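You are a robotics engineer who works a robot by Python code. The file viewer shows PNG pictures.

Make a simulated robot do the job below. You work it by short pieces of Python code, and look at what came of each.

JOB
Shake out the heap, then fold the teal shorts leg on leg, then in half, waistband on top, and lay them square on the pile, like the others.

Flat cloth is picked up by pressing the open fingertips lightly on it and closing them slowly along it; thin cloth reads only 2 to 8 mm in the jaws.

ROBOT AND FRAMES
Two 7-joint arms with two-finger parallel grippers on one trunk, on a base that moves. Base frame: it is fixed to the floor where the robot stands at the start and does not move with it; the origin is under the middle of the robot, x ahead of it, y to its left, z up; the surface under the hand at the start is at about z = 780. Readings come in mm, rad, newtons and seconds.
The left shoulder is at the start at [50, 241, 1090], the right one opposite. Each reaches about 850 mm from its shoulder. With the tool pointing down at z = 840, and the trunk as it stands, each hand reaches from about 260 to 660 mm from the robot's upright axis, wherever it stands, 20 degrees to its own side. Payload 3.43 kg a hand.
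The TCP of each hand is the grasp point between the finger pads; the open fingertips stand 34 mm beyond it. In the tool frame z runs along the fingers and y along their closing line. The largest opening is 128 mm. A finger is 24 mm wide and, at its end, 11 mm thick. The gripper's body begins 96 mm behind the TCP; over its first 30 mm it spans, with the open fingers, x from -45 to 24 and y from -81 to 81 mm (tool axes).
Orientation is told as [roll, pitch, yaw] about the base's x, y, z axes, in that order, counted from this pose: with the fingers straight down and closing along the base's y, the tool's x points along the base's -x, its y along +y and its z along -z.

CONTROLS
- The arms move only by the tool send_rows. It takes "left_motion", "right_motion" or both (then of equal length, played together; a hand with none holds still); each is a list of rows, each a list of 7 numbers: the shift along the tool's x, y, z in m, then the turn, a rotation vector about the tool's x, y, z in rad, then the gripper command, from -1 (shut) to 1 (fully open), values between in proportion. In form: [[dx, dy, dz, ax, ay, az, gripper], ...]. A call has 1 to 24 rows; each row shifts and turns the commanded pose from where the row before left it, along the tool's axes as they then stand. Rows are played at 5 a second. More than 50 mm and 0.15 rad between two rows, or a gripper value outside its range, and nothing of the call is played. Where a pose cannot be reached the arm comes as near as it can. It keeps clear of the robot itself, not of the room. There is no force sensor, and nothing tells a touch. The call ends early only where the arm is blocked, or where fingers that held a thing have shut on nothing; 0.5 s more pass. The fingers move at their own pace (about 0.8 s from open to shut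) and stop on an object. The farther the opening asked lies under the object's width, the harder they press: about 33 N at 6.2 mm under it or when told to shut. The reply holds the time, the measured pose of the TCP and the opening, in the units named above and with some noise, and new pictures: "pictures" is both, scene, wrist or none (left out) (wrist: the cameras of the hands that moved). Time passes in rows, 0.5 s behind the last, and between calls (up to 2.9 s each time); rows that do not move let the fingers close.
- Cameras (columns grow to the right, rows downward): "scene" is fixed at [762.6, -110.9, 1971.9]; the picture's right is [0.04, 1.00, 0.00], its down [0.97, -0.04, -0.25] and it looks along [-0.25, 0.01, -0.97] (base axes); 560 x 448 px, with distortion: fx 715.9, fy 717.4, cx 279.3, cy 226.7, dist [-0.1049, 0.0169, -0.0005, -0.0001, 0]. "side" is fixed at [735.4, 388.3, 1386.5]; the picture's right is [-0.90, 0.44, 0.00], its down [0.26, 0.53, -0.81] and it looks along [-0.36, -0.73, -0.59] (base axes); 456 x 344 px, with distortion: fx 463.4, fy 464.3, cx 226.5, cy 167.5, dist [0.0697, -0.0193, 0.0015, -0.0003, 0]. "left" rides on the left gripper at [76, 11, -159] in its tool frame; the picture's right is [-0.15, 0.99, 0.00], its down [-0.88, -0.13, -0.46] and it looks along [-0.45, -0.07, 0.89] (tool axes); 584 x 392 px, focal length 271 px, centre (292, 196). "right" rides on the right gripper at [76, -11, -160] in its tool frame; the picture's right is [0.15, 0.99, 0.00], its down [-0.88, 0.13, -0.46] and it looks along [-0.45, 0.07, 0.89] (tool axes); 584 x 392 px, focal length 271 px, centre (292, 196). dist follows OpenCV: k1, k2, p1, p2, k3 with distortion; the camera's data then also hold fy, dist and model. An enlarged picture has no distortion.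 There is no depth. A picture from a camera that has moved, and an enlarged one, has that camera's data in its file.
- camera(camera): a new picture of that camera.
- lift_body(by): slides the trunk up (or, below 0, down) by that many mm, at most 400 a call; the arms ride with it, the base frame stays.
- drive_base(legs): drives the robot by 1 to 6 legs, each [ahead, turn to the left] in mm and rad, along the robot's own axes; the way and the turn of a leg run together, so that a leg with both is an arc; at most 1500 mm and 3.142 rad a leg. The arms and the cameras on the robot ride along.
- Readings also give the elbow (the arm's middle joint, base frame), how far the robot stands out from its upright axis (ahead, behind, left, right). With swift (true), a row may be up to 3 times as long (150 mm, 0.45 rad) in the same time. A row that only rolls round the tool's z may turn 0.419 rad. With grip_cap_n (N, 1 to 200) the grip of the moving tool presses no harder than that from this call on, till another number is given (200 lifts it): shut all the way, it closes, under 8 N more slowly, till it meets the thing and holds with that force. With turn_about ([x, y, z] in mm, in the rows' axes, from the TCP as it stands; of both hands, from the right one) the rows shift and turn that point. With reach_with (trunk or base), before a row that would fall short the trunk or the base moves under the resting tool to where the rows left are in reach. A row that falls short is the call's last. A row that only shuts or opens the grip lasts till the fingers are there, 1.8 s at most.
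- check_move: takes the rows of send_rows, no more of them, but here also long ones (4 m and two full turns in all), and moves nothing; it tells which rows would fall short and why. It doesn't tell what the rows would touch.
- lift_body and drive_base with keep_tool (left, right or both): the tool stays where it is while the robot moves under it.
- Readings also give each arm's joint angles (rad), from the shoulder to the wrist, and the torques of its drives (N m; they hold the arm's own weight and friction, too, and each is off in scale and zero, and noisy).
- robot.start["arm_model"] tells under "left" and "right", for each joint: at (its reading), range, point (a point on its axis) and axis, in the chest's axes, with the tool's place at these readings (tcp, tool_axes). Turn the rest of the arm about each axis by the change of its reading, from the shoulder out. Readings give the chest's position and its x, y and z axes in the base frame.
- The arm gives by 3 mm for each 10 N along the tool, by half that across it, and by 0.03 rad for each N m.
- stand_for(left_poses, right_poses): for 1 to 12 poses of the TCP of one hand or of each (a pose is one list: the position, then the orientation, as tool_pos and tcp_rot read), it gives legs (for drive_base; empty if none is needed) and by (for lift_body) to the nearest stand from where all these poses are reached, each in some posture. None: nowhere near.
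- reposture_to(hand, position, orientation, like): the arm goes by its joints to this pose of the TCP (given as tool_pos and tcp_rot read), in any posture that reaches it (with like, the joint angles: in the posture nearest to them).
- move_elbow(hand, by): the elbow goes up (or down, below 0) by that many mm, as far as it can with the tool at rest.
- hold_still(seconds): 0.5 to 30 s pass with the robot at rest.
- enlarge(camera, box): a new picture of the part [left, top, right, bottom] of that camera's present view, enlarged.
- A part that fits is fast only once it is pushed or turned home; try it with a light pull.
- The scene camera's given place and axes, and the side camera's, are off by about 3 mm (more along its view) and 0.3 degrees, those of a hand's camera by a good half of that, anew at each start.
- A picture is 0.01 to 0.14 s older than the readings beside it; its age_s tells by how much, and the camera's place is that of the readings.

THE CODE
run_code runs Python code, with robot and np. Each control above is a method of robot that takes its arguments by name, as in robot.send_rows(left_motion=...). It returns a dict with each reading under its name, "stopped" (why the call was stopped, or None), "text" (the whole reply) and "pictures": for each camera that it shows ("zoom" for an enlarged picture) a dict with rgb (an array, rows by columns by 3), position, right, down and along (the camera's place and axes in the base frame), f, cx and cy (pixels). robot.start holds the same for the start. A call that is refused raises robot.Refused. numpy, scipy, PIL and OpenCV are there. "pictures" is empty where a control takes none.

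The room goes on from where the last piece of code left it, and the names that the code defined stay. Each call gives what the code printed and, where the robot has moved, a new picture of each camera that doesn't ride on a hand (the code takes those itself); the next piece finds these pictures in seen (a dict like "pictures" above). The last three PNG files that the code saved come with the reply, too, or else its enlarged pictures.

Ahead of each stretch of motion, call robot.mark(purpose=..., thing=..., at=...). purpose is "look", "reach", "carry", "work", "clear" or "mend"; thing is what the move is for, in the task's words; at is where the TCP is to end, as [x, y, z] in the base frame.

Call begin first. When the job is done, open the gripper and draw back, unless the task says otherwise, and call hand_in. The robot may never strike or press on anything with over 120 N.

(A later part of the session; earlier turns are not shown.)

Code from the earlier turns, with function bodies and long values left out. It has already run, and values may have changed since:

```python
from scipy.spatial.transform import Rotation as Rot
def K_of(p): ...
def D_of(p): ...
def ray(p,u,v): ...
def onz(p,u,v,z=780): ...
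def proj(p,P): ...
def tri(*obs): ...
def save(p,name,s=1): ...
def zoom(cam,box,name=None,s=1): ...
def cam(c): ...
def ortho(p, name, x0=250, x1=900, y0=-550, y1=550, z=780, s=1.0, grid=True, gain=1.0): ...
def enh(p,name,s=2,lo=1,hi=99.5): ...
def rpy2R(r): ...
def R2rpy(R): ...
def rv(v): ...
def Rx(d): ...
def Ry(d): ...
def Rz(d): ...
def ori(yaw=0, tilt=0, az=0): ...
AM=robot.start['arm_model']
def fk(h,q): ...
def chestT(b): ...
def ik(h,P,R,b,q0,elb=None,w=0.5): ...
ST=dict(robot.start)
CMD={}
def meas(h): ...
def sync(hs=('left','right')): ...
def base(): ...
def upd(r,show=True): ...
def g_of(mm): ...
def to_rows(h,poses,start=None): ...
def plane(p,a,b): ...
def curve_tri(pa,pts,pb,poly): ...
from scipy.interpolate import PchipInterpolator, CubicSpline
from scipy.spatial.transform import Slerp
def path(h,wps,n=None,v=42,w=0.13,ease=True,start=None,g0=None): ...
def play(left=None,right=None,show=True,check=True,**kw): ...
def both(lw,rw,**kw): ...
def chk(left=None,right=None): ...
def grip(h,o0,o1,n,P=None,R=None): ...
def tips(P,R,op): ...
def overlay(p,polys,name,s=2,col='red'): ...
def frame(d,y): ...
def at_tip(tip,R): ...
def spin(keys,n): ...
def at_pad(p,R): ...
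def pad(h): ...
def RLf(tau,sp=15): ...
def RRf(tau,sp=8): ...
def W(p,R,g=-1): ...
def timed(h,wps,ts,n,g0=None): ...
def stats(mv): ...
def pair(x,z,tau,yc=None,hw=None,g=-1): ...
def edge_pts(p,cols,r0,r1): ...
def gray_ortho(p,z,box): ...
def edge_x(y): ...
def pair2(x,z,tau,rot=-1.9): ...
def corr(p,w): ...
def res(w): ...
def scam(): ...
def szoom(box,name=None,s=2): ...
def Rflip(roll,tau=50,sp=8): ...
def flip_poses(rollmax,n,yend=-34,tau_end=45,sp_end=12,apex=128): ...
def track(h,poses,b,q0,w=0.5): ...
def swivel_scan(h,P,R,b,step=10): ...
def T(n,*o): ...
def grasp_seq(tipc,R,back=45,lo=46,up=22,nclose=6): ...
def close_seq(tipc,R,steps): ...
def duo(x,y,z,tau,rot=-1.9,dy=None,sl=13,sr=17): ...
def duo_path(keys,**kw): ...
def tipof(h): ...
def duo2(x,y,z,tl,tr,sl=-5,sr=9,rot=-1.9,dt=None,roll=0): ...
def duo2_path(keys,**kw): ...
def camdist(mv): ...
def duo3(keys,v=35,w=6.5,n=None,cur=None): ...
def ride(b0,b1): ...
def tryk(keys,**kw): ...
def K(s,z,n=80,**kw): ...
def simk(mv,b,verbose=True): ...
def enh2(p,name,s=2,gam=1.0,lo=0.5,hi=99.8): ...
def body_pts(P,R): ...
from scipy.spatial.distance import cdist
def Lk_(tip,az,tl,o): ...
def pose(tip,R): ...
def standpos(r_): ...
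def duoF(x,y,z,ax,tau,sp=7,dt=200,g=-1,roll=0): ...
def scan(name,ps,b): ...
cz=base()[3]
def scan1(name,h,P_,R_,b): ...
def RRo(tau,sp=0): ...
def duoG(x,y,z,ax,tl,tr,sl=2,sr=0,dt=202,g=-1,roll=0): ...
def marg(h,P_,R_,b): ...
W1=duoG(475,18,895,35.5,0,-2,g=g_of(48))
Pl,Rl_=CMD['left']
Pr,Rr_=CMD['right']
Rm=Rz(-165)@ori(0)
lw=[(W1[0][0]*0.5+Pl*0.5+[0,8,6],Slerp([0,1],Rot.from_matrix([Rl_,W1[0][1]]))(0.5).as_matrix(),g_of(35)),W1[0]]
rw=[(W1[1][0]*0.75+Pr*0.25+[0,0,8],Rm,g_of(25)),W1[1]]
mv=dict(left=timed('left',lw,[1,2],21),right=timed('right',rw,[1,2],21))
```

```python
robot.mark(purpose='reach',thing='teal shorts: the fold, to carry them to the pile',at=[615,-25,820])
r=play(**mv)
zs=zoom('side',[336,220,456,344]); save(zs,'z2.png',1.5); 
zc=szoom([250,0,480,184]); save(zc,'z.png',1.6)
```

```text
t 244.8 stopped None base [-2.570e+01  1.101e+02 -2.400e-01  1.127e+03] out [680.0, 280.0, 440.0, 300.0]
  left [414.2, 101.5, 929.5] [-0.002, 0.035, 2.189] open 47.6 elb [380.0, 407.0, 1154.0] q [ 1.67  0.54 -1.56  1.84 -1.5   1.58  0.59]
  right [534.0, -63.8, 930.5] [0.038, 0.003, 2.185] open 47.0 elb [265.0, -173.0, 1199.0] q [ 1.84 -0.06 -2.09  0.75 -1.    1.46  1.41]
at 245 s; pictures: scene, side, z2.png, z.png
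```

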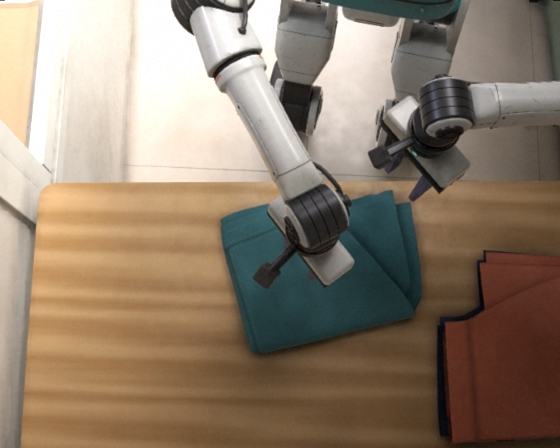

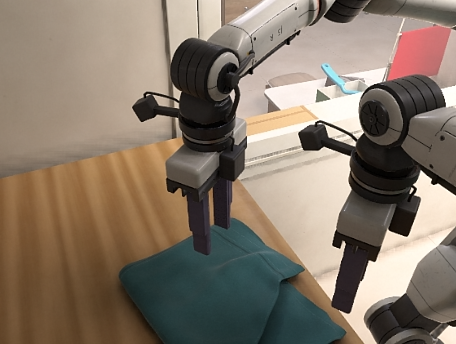

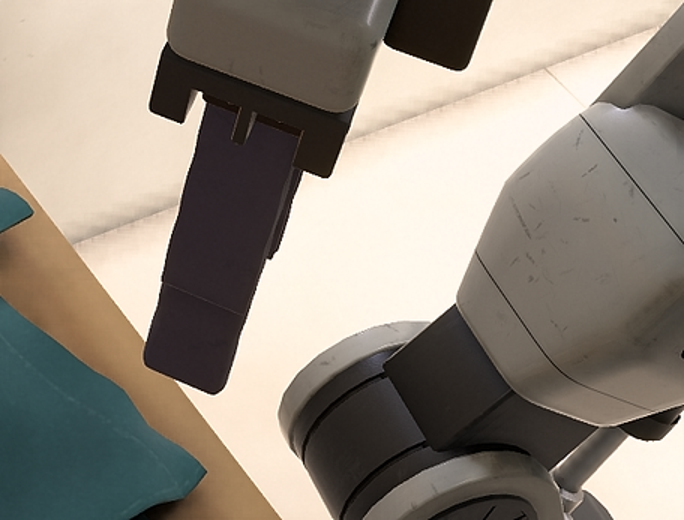

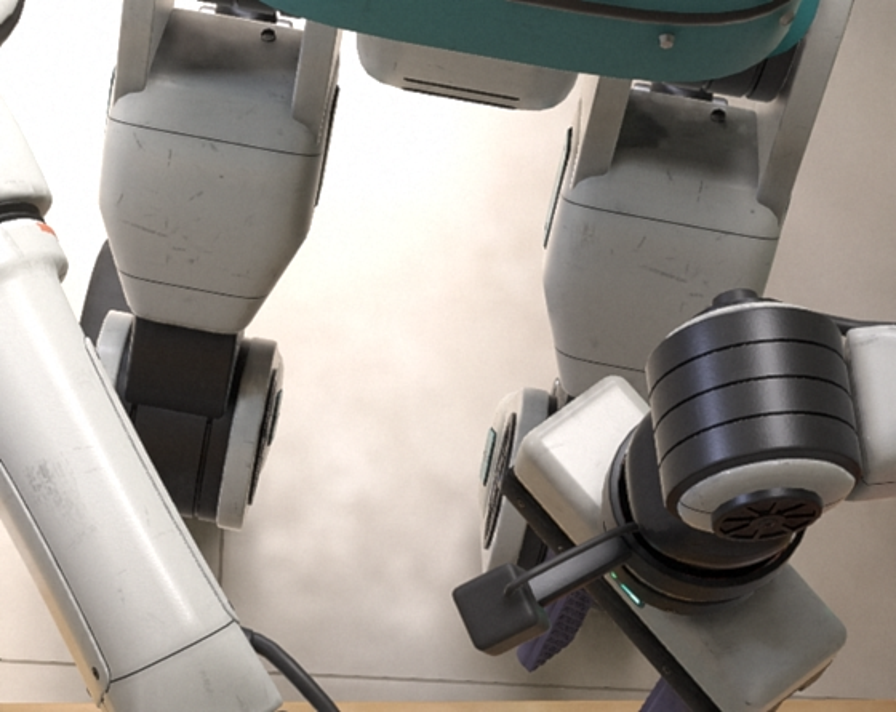

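```python
c_,C_=chestT(base())
for nm,a,b_ in(('upper seam',(110,120),(580,115)),('lower seam',(119,270),(476,250)),('knee block',(135,320),(457,300))):
    P_=T(nm,(zc,a[0]/0.8,a[1]/0.8),(zs,b_[0]/0.75,b_[1]/0.75)); print('   chest xy',(C_.T@(P_-c_)).round()[:2])
Zf=szoom([200,170,460,378],None); ortho(Zf,'o.png',370,720,-260,200,z=790,s=2.2,gain=1.2)
Zp=szoom([400,230,560,448],None); ortho(Zp,'o2.png',480,850,120,420,z=802,s=2.2,gain=1.3)
Zs=zoom('side',[100,240,220,344]); save(Zs,'z2.png',1.6)
```

```text
upper seam [-33.6 -84.7 606.6] [0.9 0.9]
   chest xy [  39. -191.]
lower seam [ 18.7 -81.9 526.7] [1.8 1.8]
   chest xy [  89. -176.]
knee block [ 37.7 -72.3 504. ] [0.2 0.2]
   chest xy [ 105. -162.]
at 245 s; pictures: o.png, o2.png, z2.png
```

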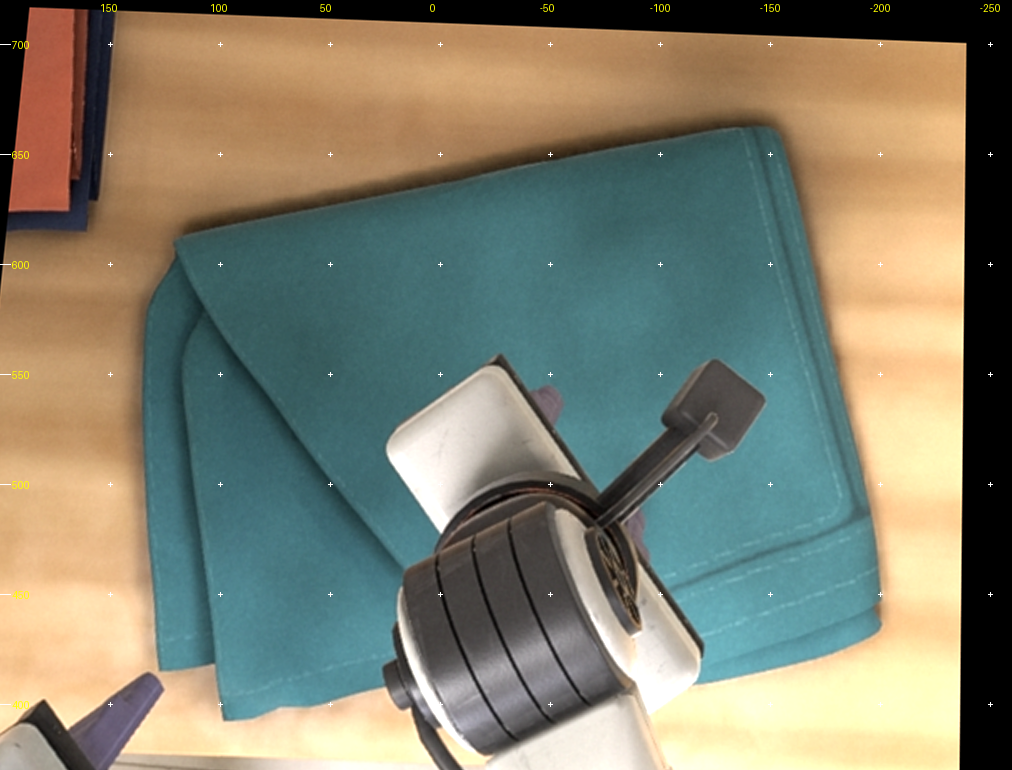

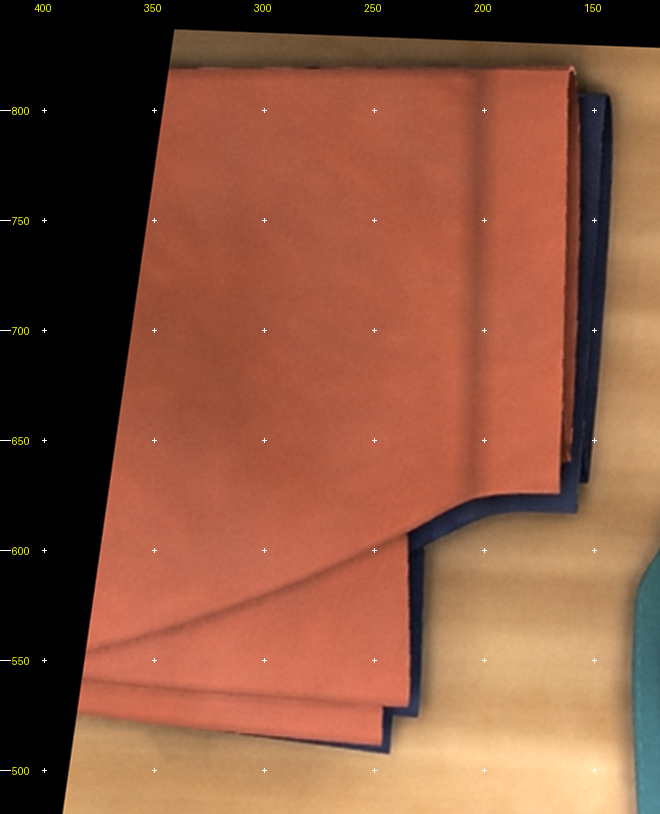

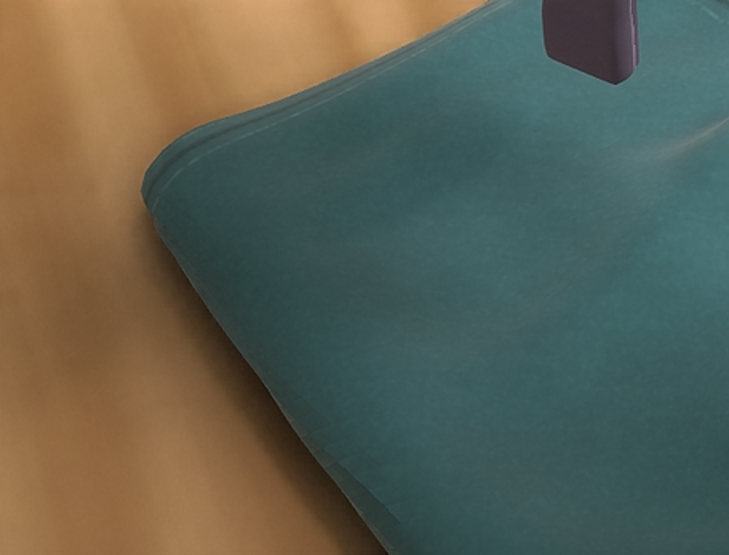

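```python
robot.mark(purpose='reach',thing='teal shorts: the fold, to carry them to the pile',at=[615,-25,895])
r=upd(robot.drive_base(legs=[[0,0.52]],keep_tool='both')); sync()
b=base(); h0=np.radians(48); h1=np.radians(-7)
A=np.array([[np.cos(h0),np.sin(h0)-np.sin(h1)],[np.sin(h0),np.cos(h1)-np.cos(h0)]])
L_,Rr=np.linalg.solve(A,np.array([186,255])-b[:2]); legs=[[0,float(h0-b[2])],[float(L_),0],[float(Rr*(h0-h1)),float(h1-h0)]]; print(legs)
if not r['stopped']:
    r=upd(robot.drive_base(legs=legs)); sync()
save(cam('left'),'l.png',1.5); save(cam('right'),'r.png',1.5)
```

```text
t 249.8 stopped None base [-2.9900e+01  1.1180e+02  2.8600e-01  1.1268e+03] out [560.0, 280.0, 300.0, 530.0]
  left [414.7, 101.7, 929.4] [0.0, 0.033, 2.192] open 47.6 elb [264.0, 370.0, 1152.0] q [ 1.66 -0.17 -1.54  1.23 -1.5   1.58  0.18]
  right [534.2, -62.6, 930.6] [0.038, 0.0, 2.19] open 47.0 elb [333.0, -260.0, 1243.0] q [ 2.18  0.81 -2.34  1.58 -1.14  1.32  1.78]
[[0, 0.5517580409572782], [126.7392737282862, 0], [145.47974888644313, -0.9599310885968813]]
t 255.1 stopped None base [ 1.9230e+02  2.5450e+02 -1.2600e-01  1.1268e+03] out [560.0, 280.0, 300.0, 530.0]
  left [591.2, 68.3, 929.1] [0.0, 0.033, 1.782] open 47.6 elb [560.0, 375.0, 1152.0] q [ 1.66 -0.18 -1.55  1.23 -1.5   1.58  0.18]
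  right [635.1, -129.7, 931.0] [0.038, 0.0, 1.78] open 47.0 elb [371.0, -230.0, 1243.0] q [ 2.18  0.81 -2.34  1.58 -1.15  1.32  1.78]
at 255 s; pictures: scene, side, l.png, r.png
```

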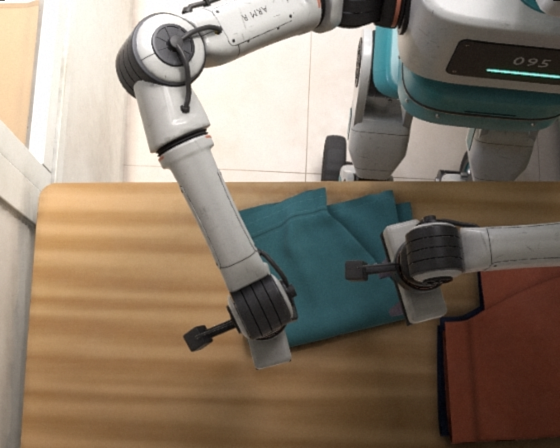

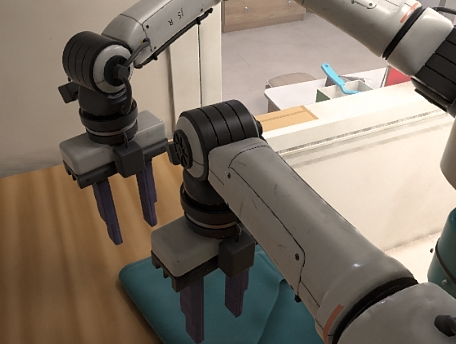

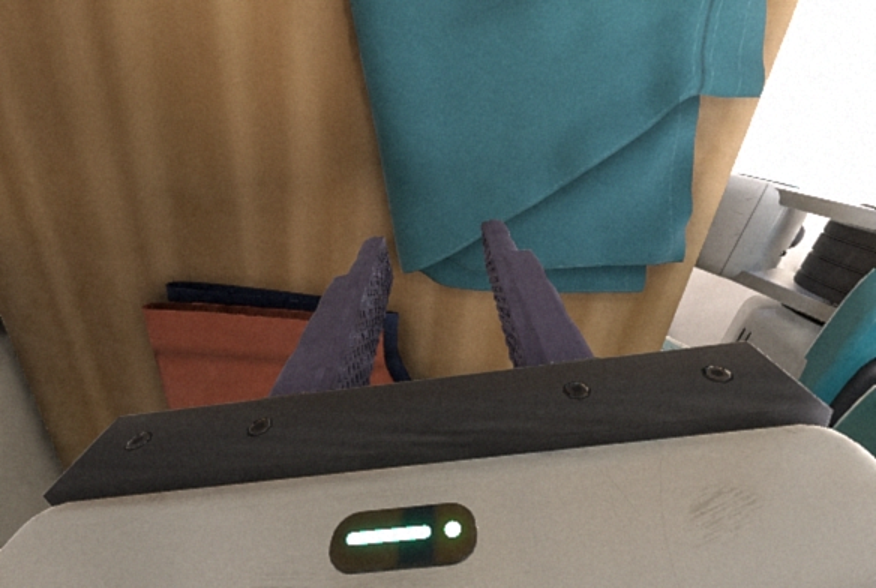

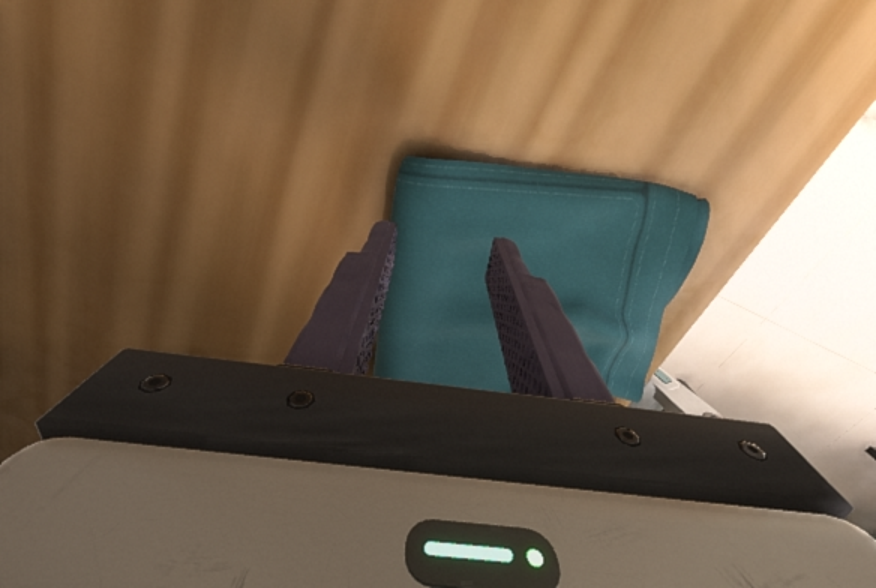

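```python
Lf=cam('left'); Rf=cam('right')
zl=zoom('left',[220,110,380,220]); enh2(zl,'zl.png',2)
zr=zoom('right',[240,85,400,195]); enh2(zr,'zr.png',2)
for z in(788,796):
    print(z,'left',[onz(Lf,u/1.5,v/1.5,z).round(1)[:2] for u,v in((352,2),(378,140),(404,272))])
    print(z,'right',[onz(Rf,u/1.5,v/1.5,z).round(1)[:2] for u,v in((403,160),(394,215),(376,372))])
print(Lf['position'],Rf['position'])
save(Zf,'z.png',2)
```

```text
788 left [array([652.4, -55.4]), array([636.4,  23.7]), array([615.4, 122.3])]
788 right [array([ 663.8, -150. ]), array([ 657.7, -109.6]), array([628.6,  37.5])]
796 left [array([650.9, -54. ]), array([635.3,  23. ]), array([614.8, 119. ])]
796 right [array([ 663.9, -151.3]), array([ 658., -112.]), array([629.6,  31.2])]
[ 594.4   -3.  1091.6] [ 668.  -200.3 1089.8]
at 255 s; pictures: zl.png, zr.png, z.png
```

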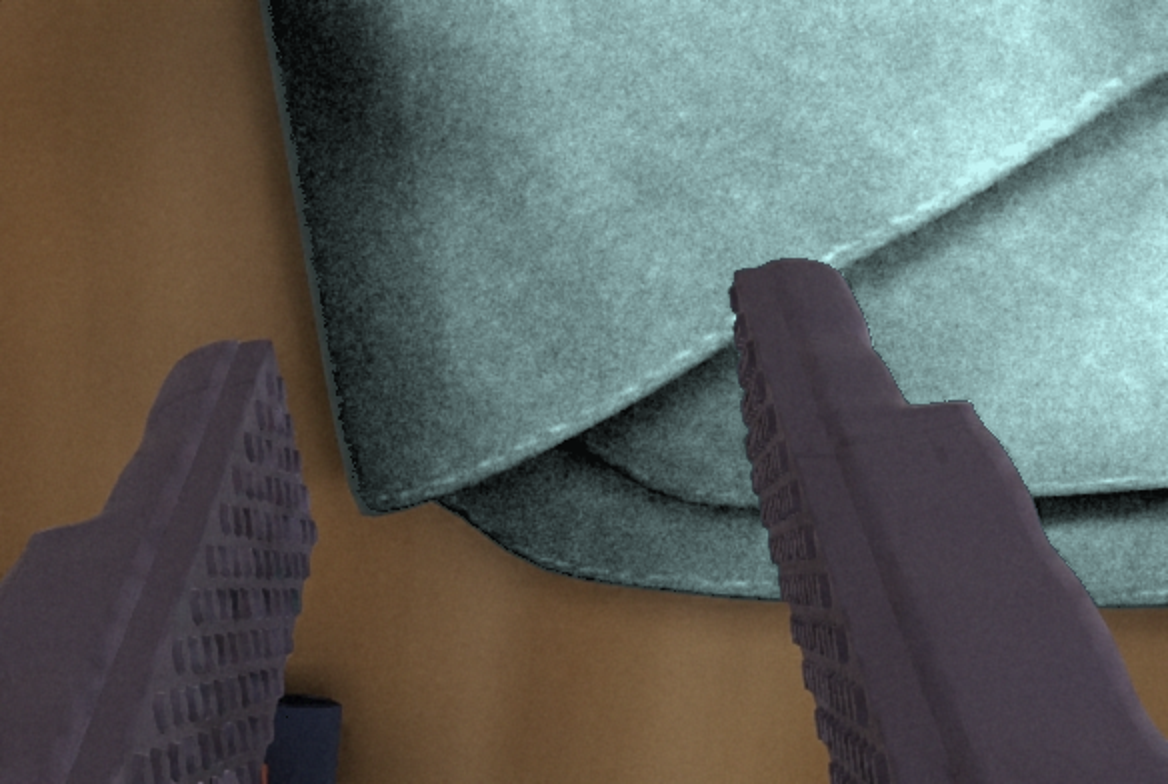

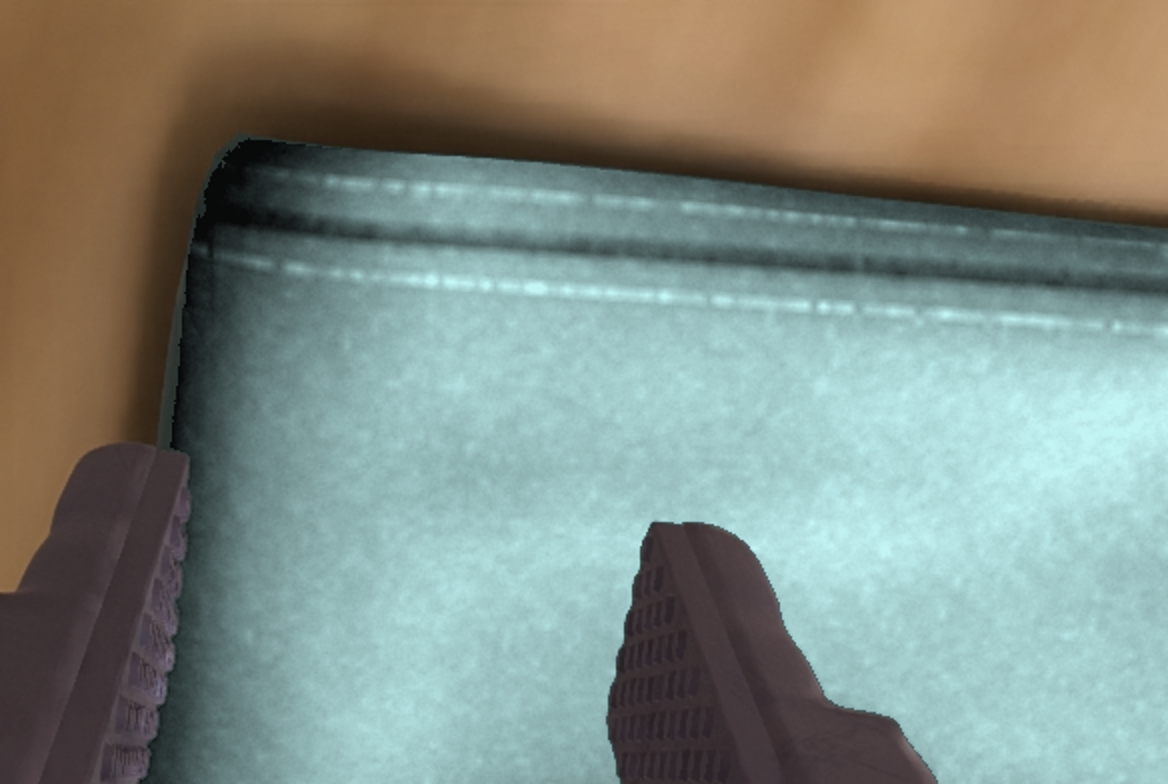

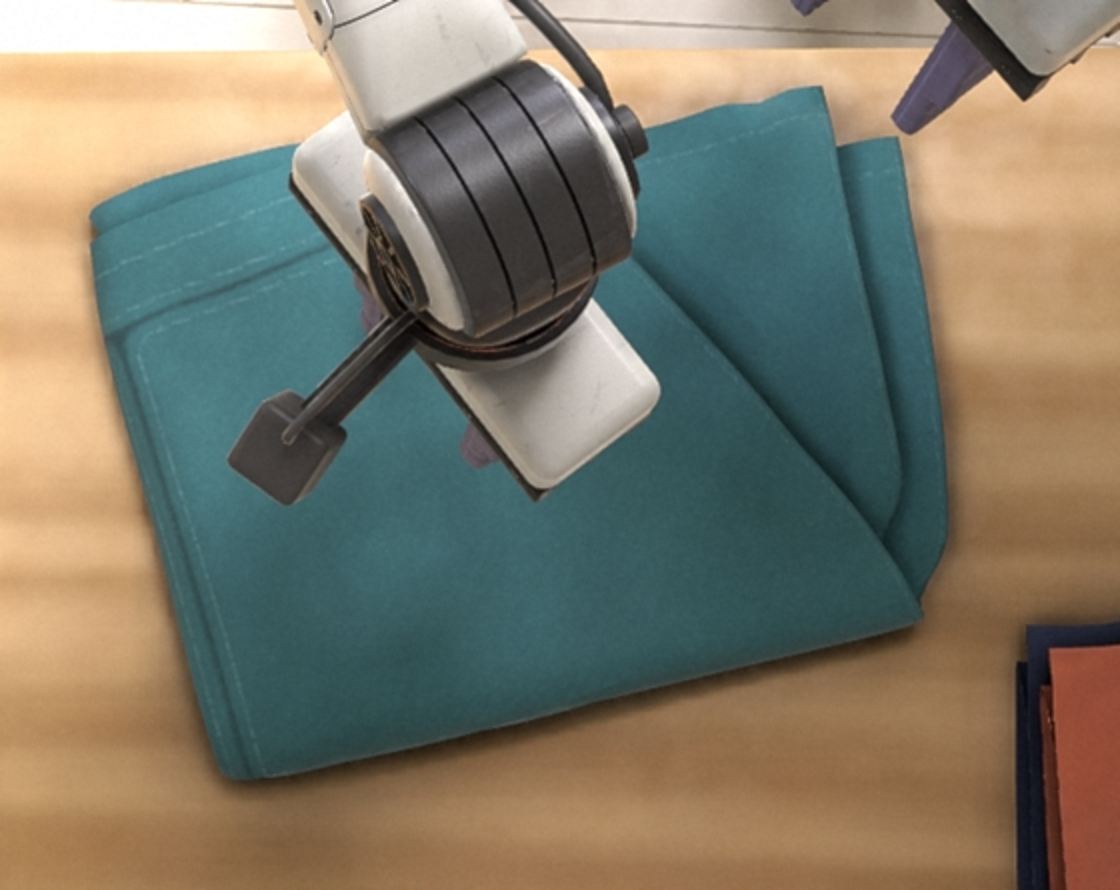

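```python
AX=11.0; U3=np.array([np.cos(np.radians(AX)),np.sin(np.radians(AX)),0]); N3=np.array([-U3[1],U3[0],0])
APX=dict(left=np.array([622.5,79.5,0]),right=np.array([659,-118.5,0]))
def RG(h,tau,ax=AX): return Rz(ax)@(RLf(tau,1.5) if h=='left' else RRo(tau,0))
def near_pose(h,near,tau,o,ax=AX):
    R_=RG(h,tau,ax); c=R_[:,1]; c=c if c@U3>0 else -c     # closing line, toward the far finger
    return (at_tip(near+c*o/2,R_),R_,g_of(o))
NEAR={h:APX[h]-35.5*U3+[0,0,790.3] for h in APX}
wp={h:[near_pose(h,NEAR[h]+[0,0,42]+2*U3,-11.5,42),near_pose(h,NEAR[h]+[0,0,10],-11.5,42),near_pose(h,NEAR[h],-11.5,42)] for h in APX}
for h in wp: print(h,wp[h][-1][0].round(1),(wp[h][-1][0]+34*wp[h][-1][1][:,2]).round(1))
mv={h:timed(h,wp[h],[3.2,5.6,8],9) for h in wp}; stats(mv); chk(**mv)
print([int(cdist(body_pts(a[0],a[1]),body_pts(b[0],b[1])).min()) for a,b in zip(mv['left'],mv['right'])])
robot.mark(purpose='reach',thing='teal shorts: the fold, to carry them to the pile',at=list(((wp['left'][-1][0]+wp['right'][-1][0])/2).round()))
r=play(**mv)
print([(meas(h)[0]-CMD[h][0]).round(1) for h in APX])
zl=zoom('left',[220,100,380,210]); enh(zl,'zl.png',1.6)
zr=zoom('right',[215,90,375,200]); enh(zr,'zr.png',1.6)
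Zs=zoom('side',[90,224,250,344]); enh(Zs,'z2.png',2)
```

```text
left [614.3  78.8 819.4] [607.9  76.7 786.1]
right [ 651.  -120.1  819.4] [ 644.4 -121.3  786.1]
left 9 max step 25.7 0.063
right 9 max step 25.3 0.051
dist [202, 201, 201, 201, 201, 201, 201, 201, 201]
every row is in reach
[67, 66, 65, 65, 65, 65, 65, 65, 65]
t 257.3 stopped None base [ 1.924e+02  2.545e+02 -1.260e-01  1.126e+03] out [600.0, 280.0, 300.0, 490.0]
  left [614.6, 78.2, 820.1] [0.202, 0.023, 1.768] open 41.6 elb [557.0, 373.0, 1080.0] q [ 1.42 -0.18 -1.6   0.97 -1.48  1.48 -0.11]
  right [650.7, -119.9, 820.0] [0.202, -0.003, 1.763] open 41.0 elb [435.0, -200.0, 1168.0] q [ 1.78  0.66 -2.2   1.31 -1.21  1.35  1.76]
[array([ 0.3, -0.6,  0.7]), array([-0.3,  0.2,  0.6])]
at 257 s; pictures: scene, side, zl.png, zr.png, z2.png
```

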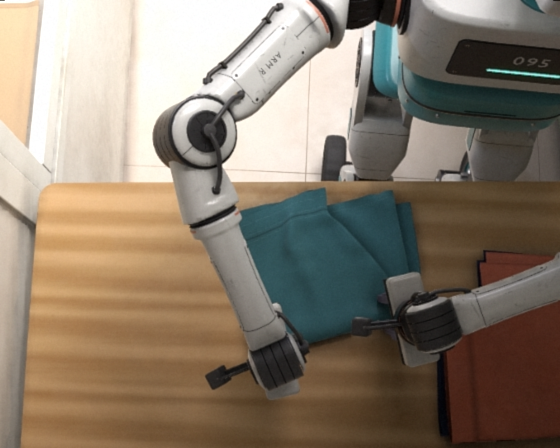

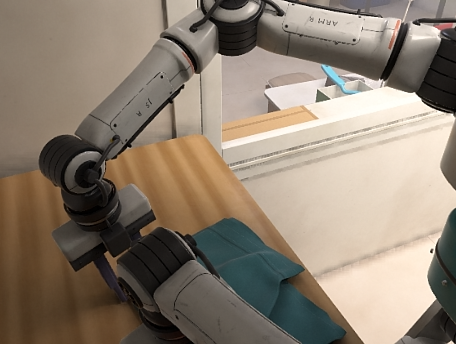

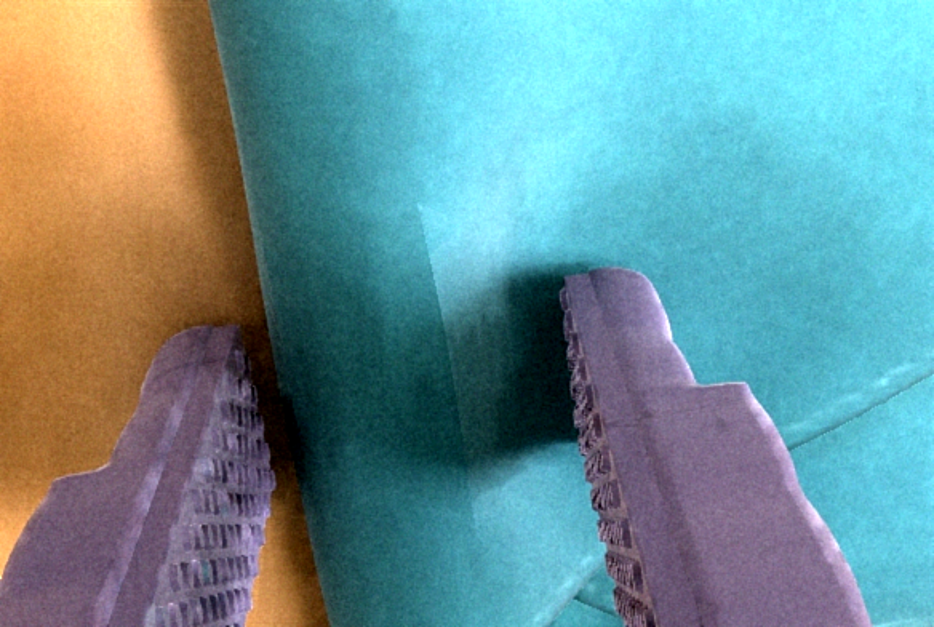

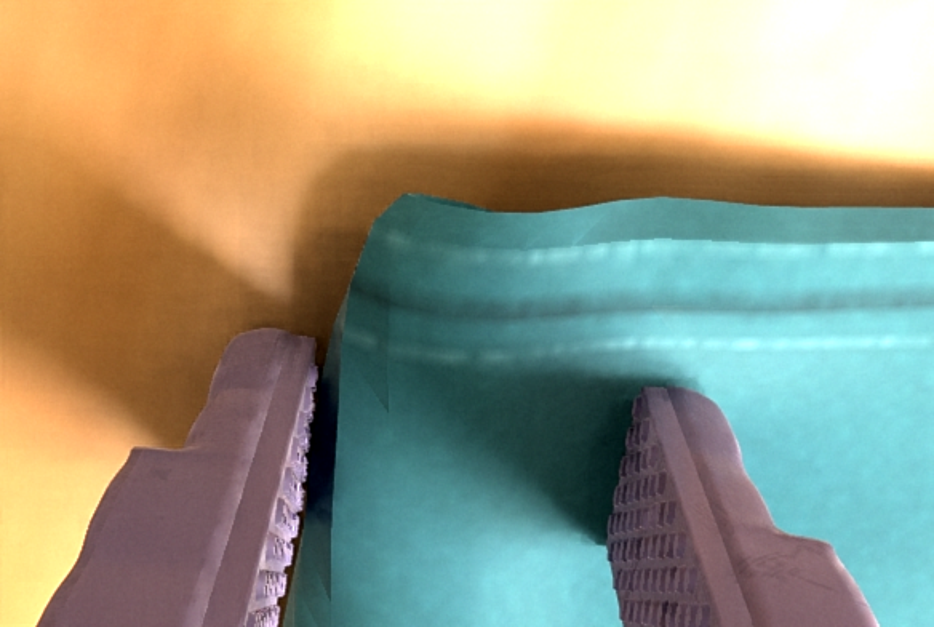

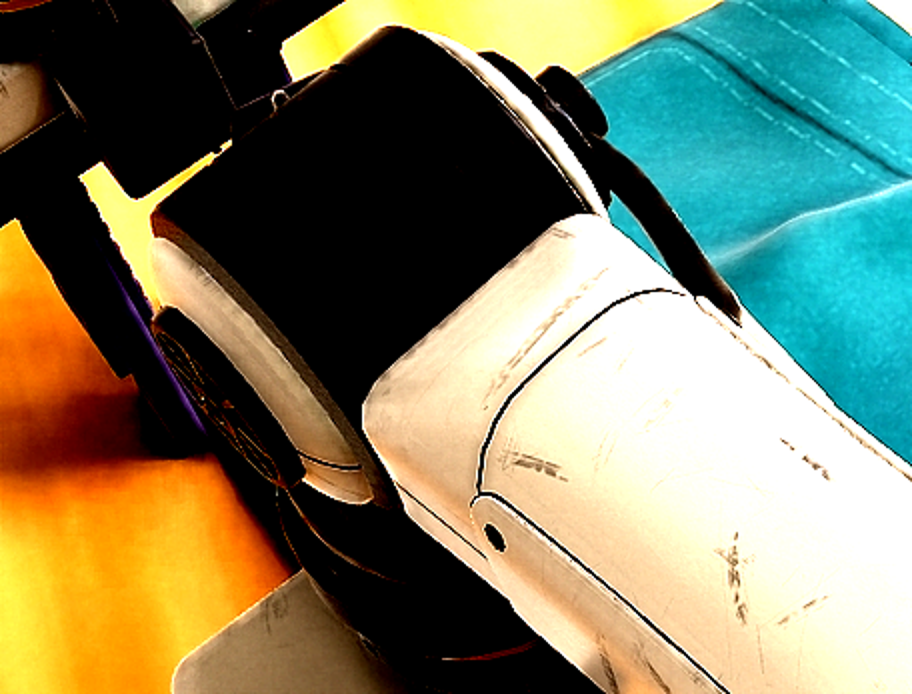

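```python
oc=[36,30,24,18,12,6,None]; oa=[41.5,37,31,25,19,15,14]; ta=[-11.5,-11.5,-10.5,-9,-7.5,-6.5,-6]; dz=[-0.7,-0.7,-0.7,0,1.5,3,4]
mv={}
for h in APX:
    mv[h]=[]
    for o,a,t,z in zip(oc,oa,ta,dz):
        P_,R_,_=near_pose(h,NEAR[h]+[0,0,z],t,a); mv[h].append((P_,R_,-1 if o is None else g_of(o)))
    mv[h].append(mv[h][-1])
chk(**mv)
r=play(**mv,grip_cap_n=18)
print([(meas(h)[0]-CMD[h][0]).round(1) for h in APX])
zl=zoom('left',[200,70,400,220]); enh(zl,'zl.png',1.6)
zr=zoom('right',[200,70,400,220]); enh(zr,'zr.png',1.6)
```

```text
every row is in reach
t 260.9 stopped None base [ 1.9240e+02  2.5450e+02 -1.2600e-01  1.1264e+03] out [570.0, 280.0, 300.0, 520.0]
  left [598.3, 75.6, 828.0] [0.103, 0.032, 1.766] open 12.6 elb [561.0, 381.0, 1091.0] q [ 1.46 -0.15 -1.64  1.14 -1.55  1.44  0.05]
  right [634.4, -123.4, 827.6] [0.106, -0.002, 1.764] open 9.6 elb [403.0, -229.0, 1175.0] q [ 1.84  0.8  -2.18  1.51 -1.31  1.27  1.84]
[array([ 0.5, -0. ,  0.6]), array([-0.1, -0.1,  0.2])]
at 261 s; pictures: scene, side, zl.png, zr.png
```

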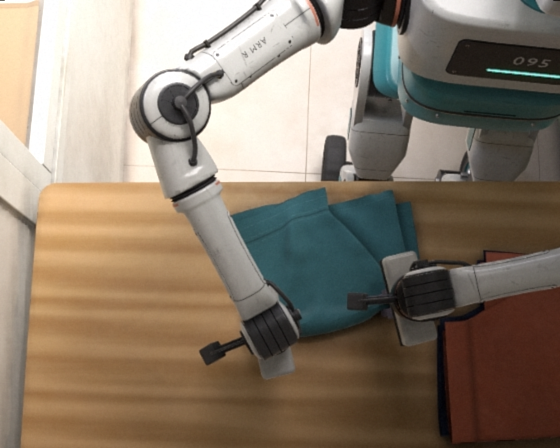

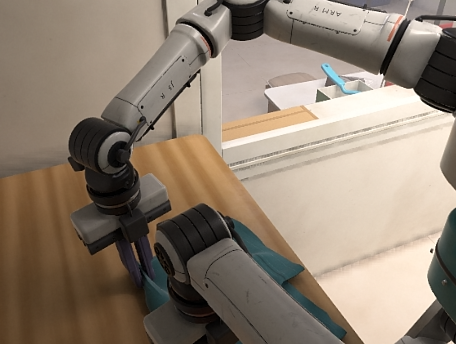

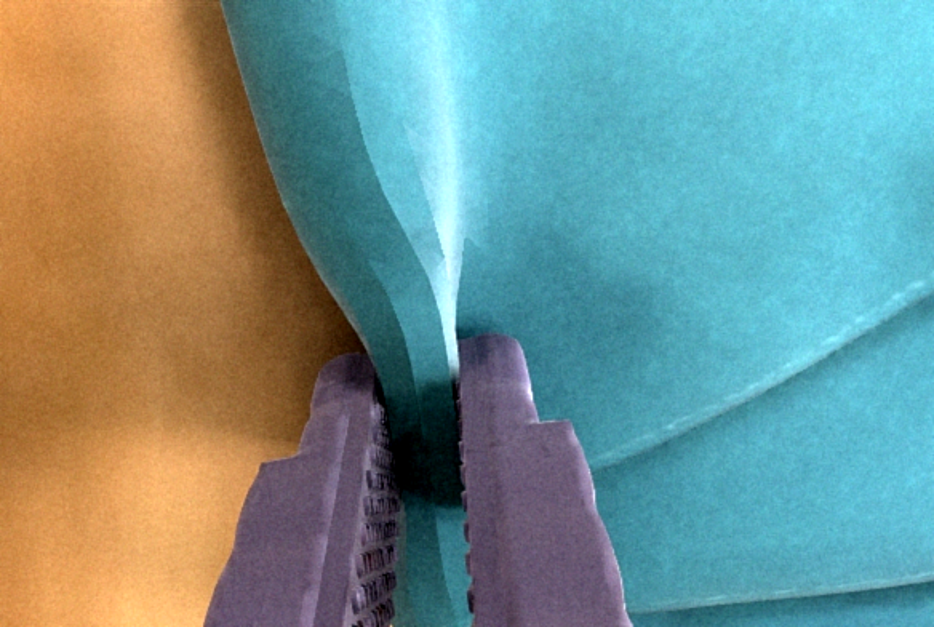

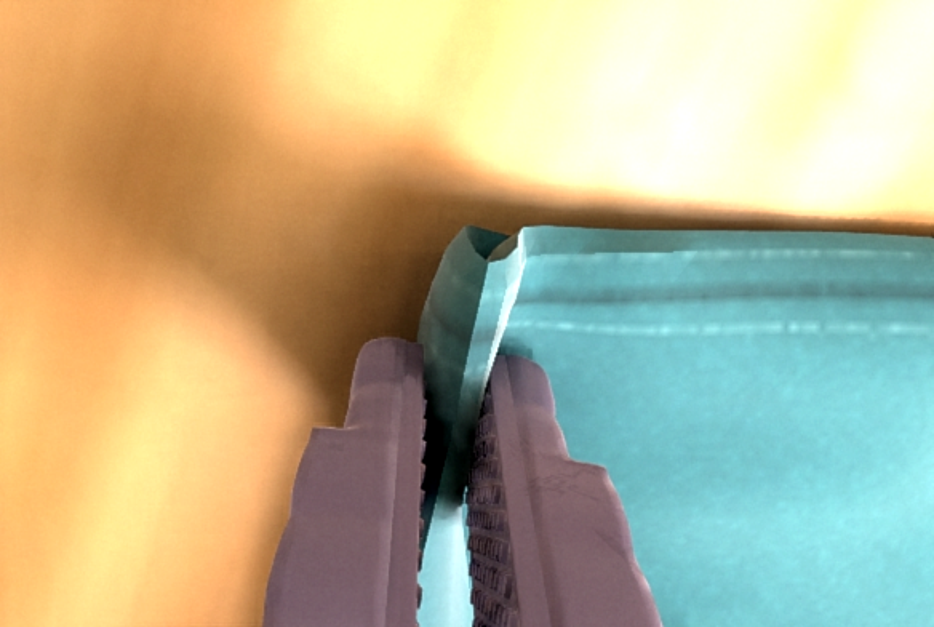

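```python
tl_=CMD['left'][0]+34*CMD['left'][1][:,2]; tr_=CMD['right'][0]+34*CMD['right'][1][:,2]
dv=tl_-tr_; mid=(tl_+tr_)/2
G=dict(x=mid[0],y=mid[1],z=mid[2],ax=np.degrees(np.arctan2(-dv[0],dv[1])),tl=-6,tr=-6,sl=1.5,sr=0,dt=np.linalg.norm(dv),roll=0); print(G)
def duo4(keys,v=35,w=6.5,n=None,cur=None):
    cur=dict(G if cur is None else cur); names=list(cur); K_=[[cur[k] for k in names]]
    for k in keys: cur.update(k); K_.append([cur[a] for a in names])
    K_=np.array(K_,float); dd=np.diff(K_,axis=0)
    ang=[names.index(a) for a in('ax','roll')]; an2=[names.index(a) for a in('tl','tr')]
    Tt=np.concatenate([[0],np.cumsum(np.maximum((np.linalg.norm(dd[:,:3],axis=1)+1.0*np.abs(dd[:,ang[0]]))/v,np.hypot(np.linalg.norm(dd[:,ang],axis=1),np.abs(dd[:,an2]).max(1))/w))])
    n=n or int(np.ceil(Tt[-1]))+1; wt=np.ones(n); wt[0]=wt[-1]=.5
    f=PchipInterpolator(Tt,K_); ps=[duoG(**dict(zip(names,f(t)))) for t in np.minimum(np.cumsum(wt)/wt.sum()*Tt[-1],Tt[-1])]
    return dict(left=[p[0] for p in ps],right=[p[1] for p in ps]),cur
def try4(keys,**kw):
    mv,nxt=duo4(keys,**kw)
    a={h+'_motion':to_rows(h,p) for h,p in mv.items()}
    t=robot.check_move(**a)['text']
    print(len(mv['left']),min(int(cdist(body_pts(a_[0],a_[1]),body_pts(b[0],b[1])).min()) for a_,b in zip(mv['left'],mv['right'])),t[:330]); return mv,nxt
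mv,nxt=try4([dict(x=G['x']-12,y=G['y']-2,z=G['z']+85,tl=-10,tr=-8)],v=22)
robot.mark(purpose='carry',thing='folded teal shorts, onto the pile',at=[682,410,850])
r=play(**mv); G=nxt
zl=zoom('left',[130,0,460,220]); enh(zl,'zl.png',1.6)
zr=zoom('right',[160,20,460,230]); enh(zr,'zr.png',1.6)
```

```text
{'x': np.float64(612.7359830767997), 'y': np.float64(-24.94537326972096), 'z': np.float64(793.5683007571263), 'ax': np.float64(10.44484032048607), 'tl': -6, 'tr': -6, 'sl': 1.5, 'sr': 0, 'dt': np.float64(201.33616167991283), 'roll': 0}
5 65 every row is in reach
t 262.2 stopped None base [ 1.9240e+02  2.5450e+02 -1.2600e-01  1.1264e+03] out [570.0, 280.0, 300.0, 530.0]
  left [588.2, 73.8, 912.9] [0.174, 0.026, 1.758] open 12.4 elb [563.0, 381.0, 1129.0] q [ 1.58 -0.15 -1.51  1.14 -1.42  1.59  0.04]
  right [623.0, -125.3, 912.4] [0.138, -0.003, 1.752] open 9.6 elb [384.0, -236.0, 1207.0] q [ 1.99  0.84 -2.13  1.54 -1.24  1.48  1.85]
at 262 s; pictures: scene, side, zl.png, zr.png
```

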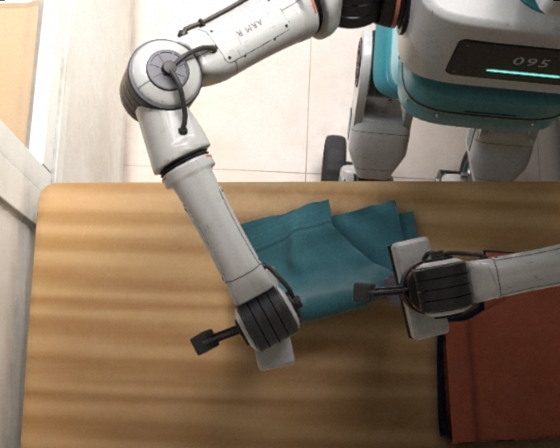

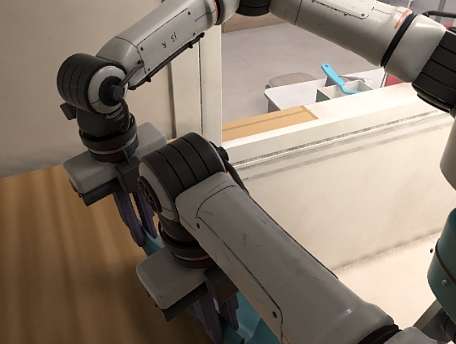

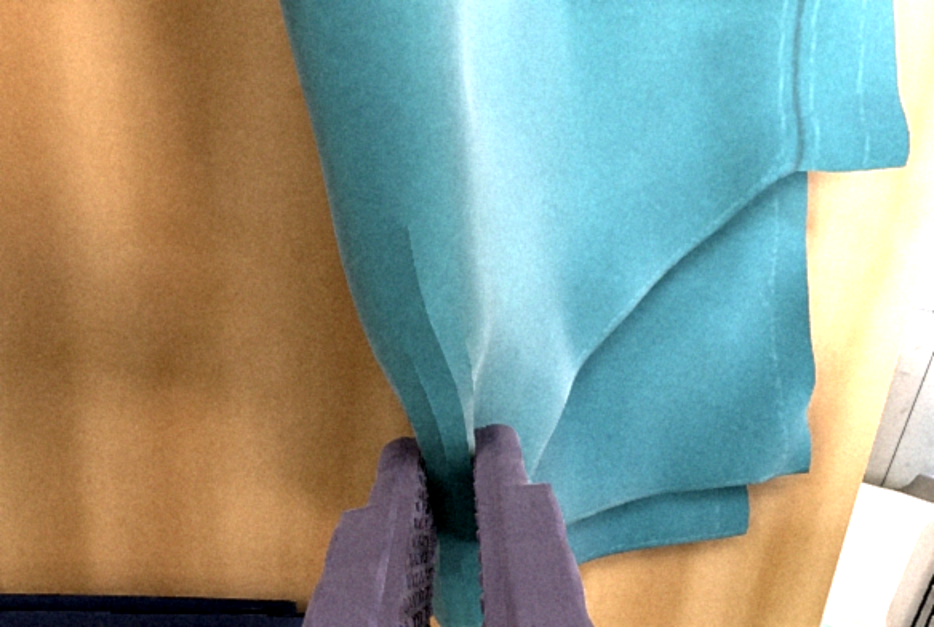

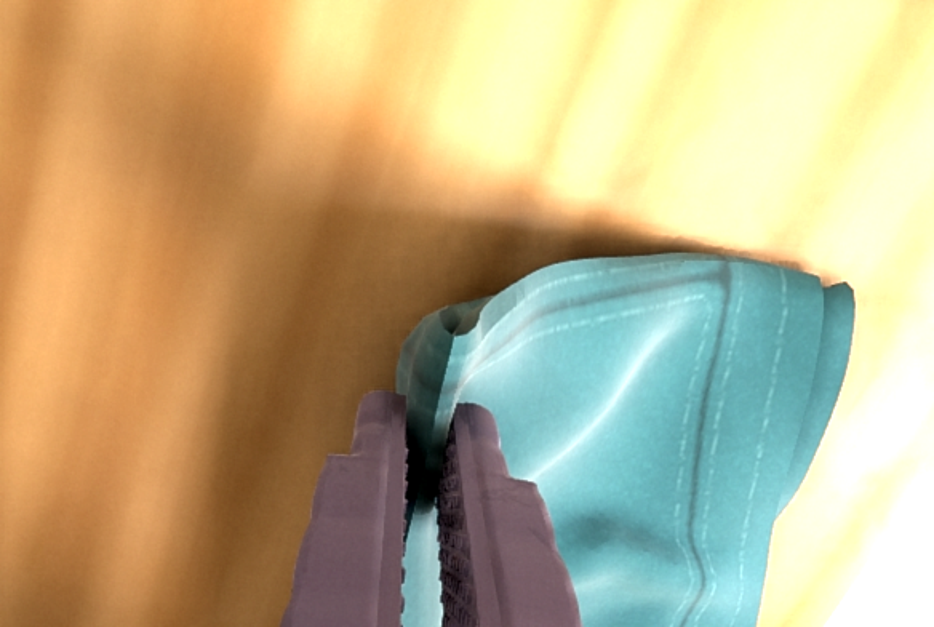

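```python
b=base(); HL=np.radians(23); dth=HL-b[2]
TD=np.array([682,172.]); c=Rz(-np.degrees(dth))@np.array([*(TD-b[:2]),0]); pre=c[:2]+b[:2]; print(pre,90-np.degrees(dth))
mv,nxt=try4([dict(x=588,y=-32,z=1025,ax=13,tl=-12,tr=-4),dict(x=583,y=-45,z=1082,ax=30,tl=-17,tr=-2),dict(x=pre[0],y=pre[1],z=1090,ax=90-np.degrees(dth),tl=-27,tr=-3)],v=34,w=5.5); stats(mv)
```

```text
[573.94297524 -63.20956555] 59.780731781351626
15 66 every row is in reach
left 15 max step 37.1 0.113
right 15 max step 37.2 0.109
dist [201, 201, 201, 201, 201, 201, 201, 201, 201, 201, 201, 201, 201, 201, 201]
at 262 s; pictures: scene, side
```

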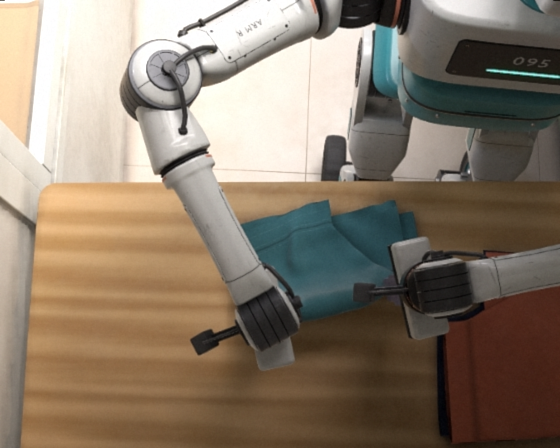

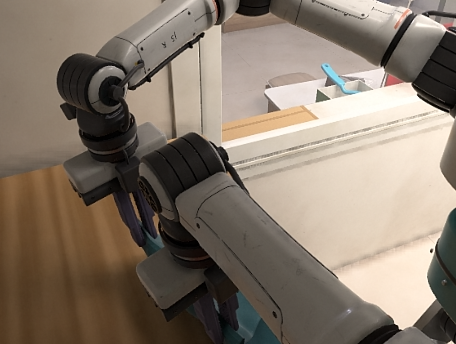

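```python
r=play(**mv)
if r is not None and not r['stopped']: G=nxt
q=zoom('side',[20,60,400,344]); save(q,'z2.png',2)
save(cam('left'),'l.png',1.5); save(cam('right'),'r.png',1.5)
```

```text
t 265.9 stopped None base [ 1.9240e+02  2.5450e+02 -1.2600e-01  1.1275e+03] out [620.0, 280.0, 300.0, 490.0]
  left [493.2, 0.6, 1119.8] [0.469, 0.023, 2.623] open 10.0 elb [541.0, 383.0, 1240.0] q [ 1.94 -0.16 -1.32  1.26 -1.09  1.42  1.12]
  right [661.8, -112.2, 1123.4] [0.051, -0.002, 2.618] open 9.0 elb [394.0, -193.0, 1274.0] q [ 2.21  0.66 -1.89  1.2  -1.17  1.87  0.9 ]
at 267 s; pictures: scene, side, z2.png, l.png, r.png
```

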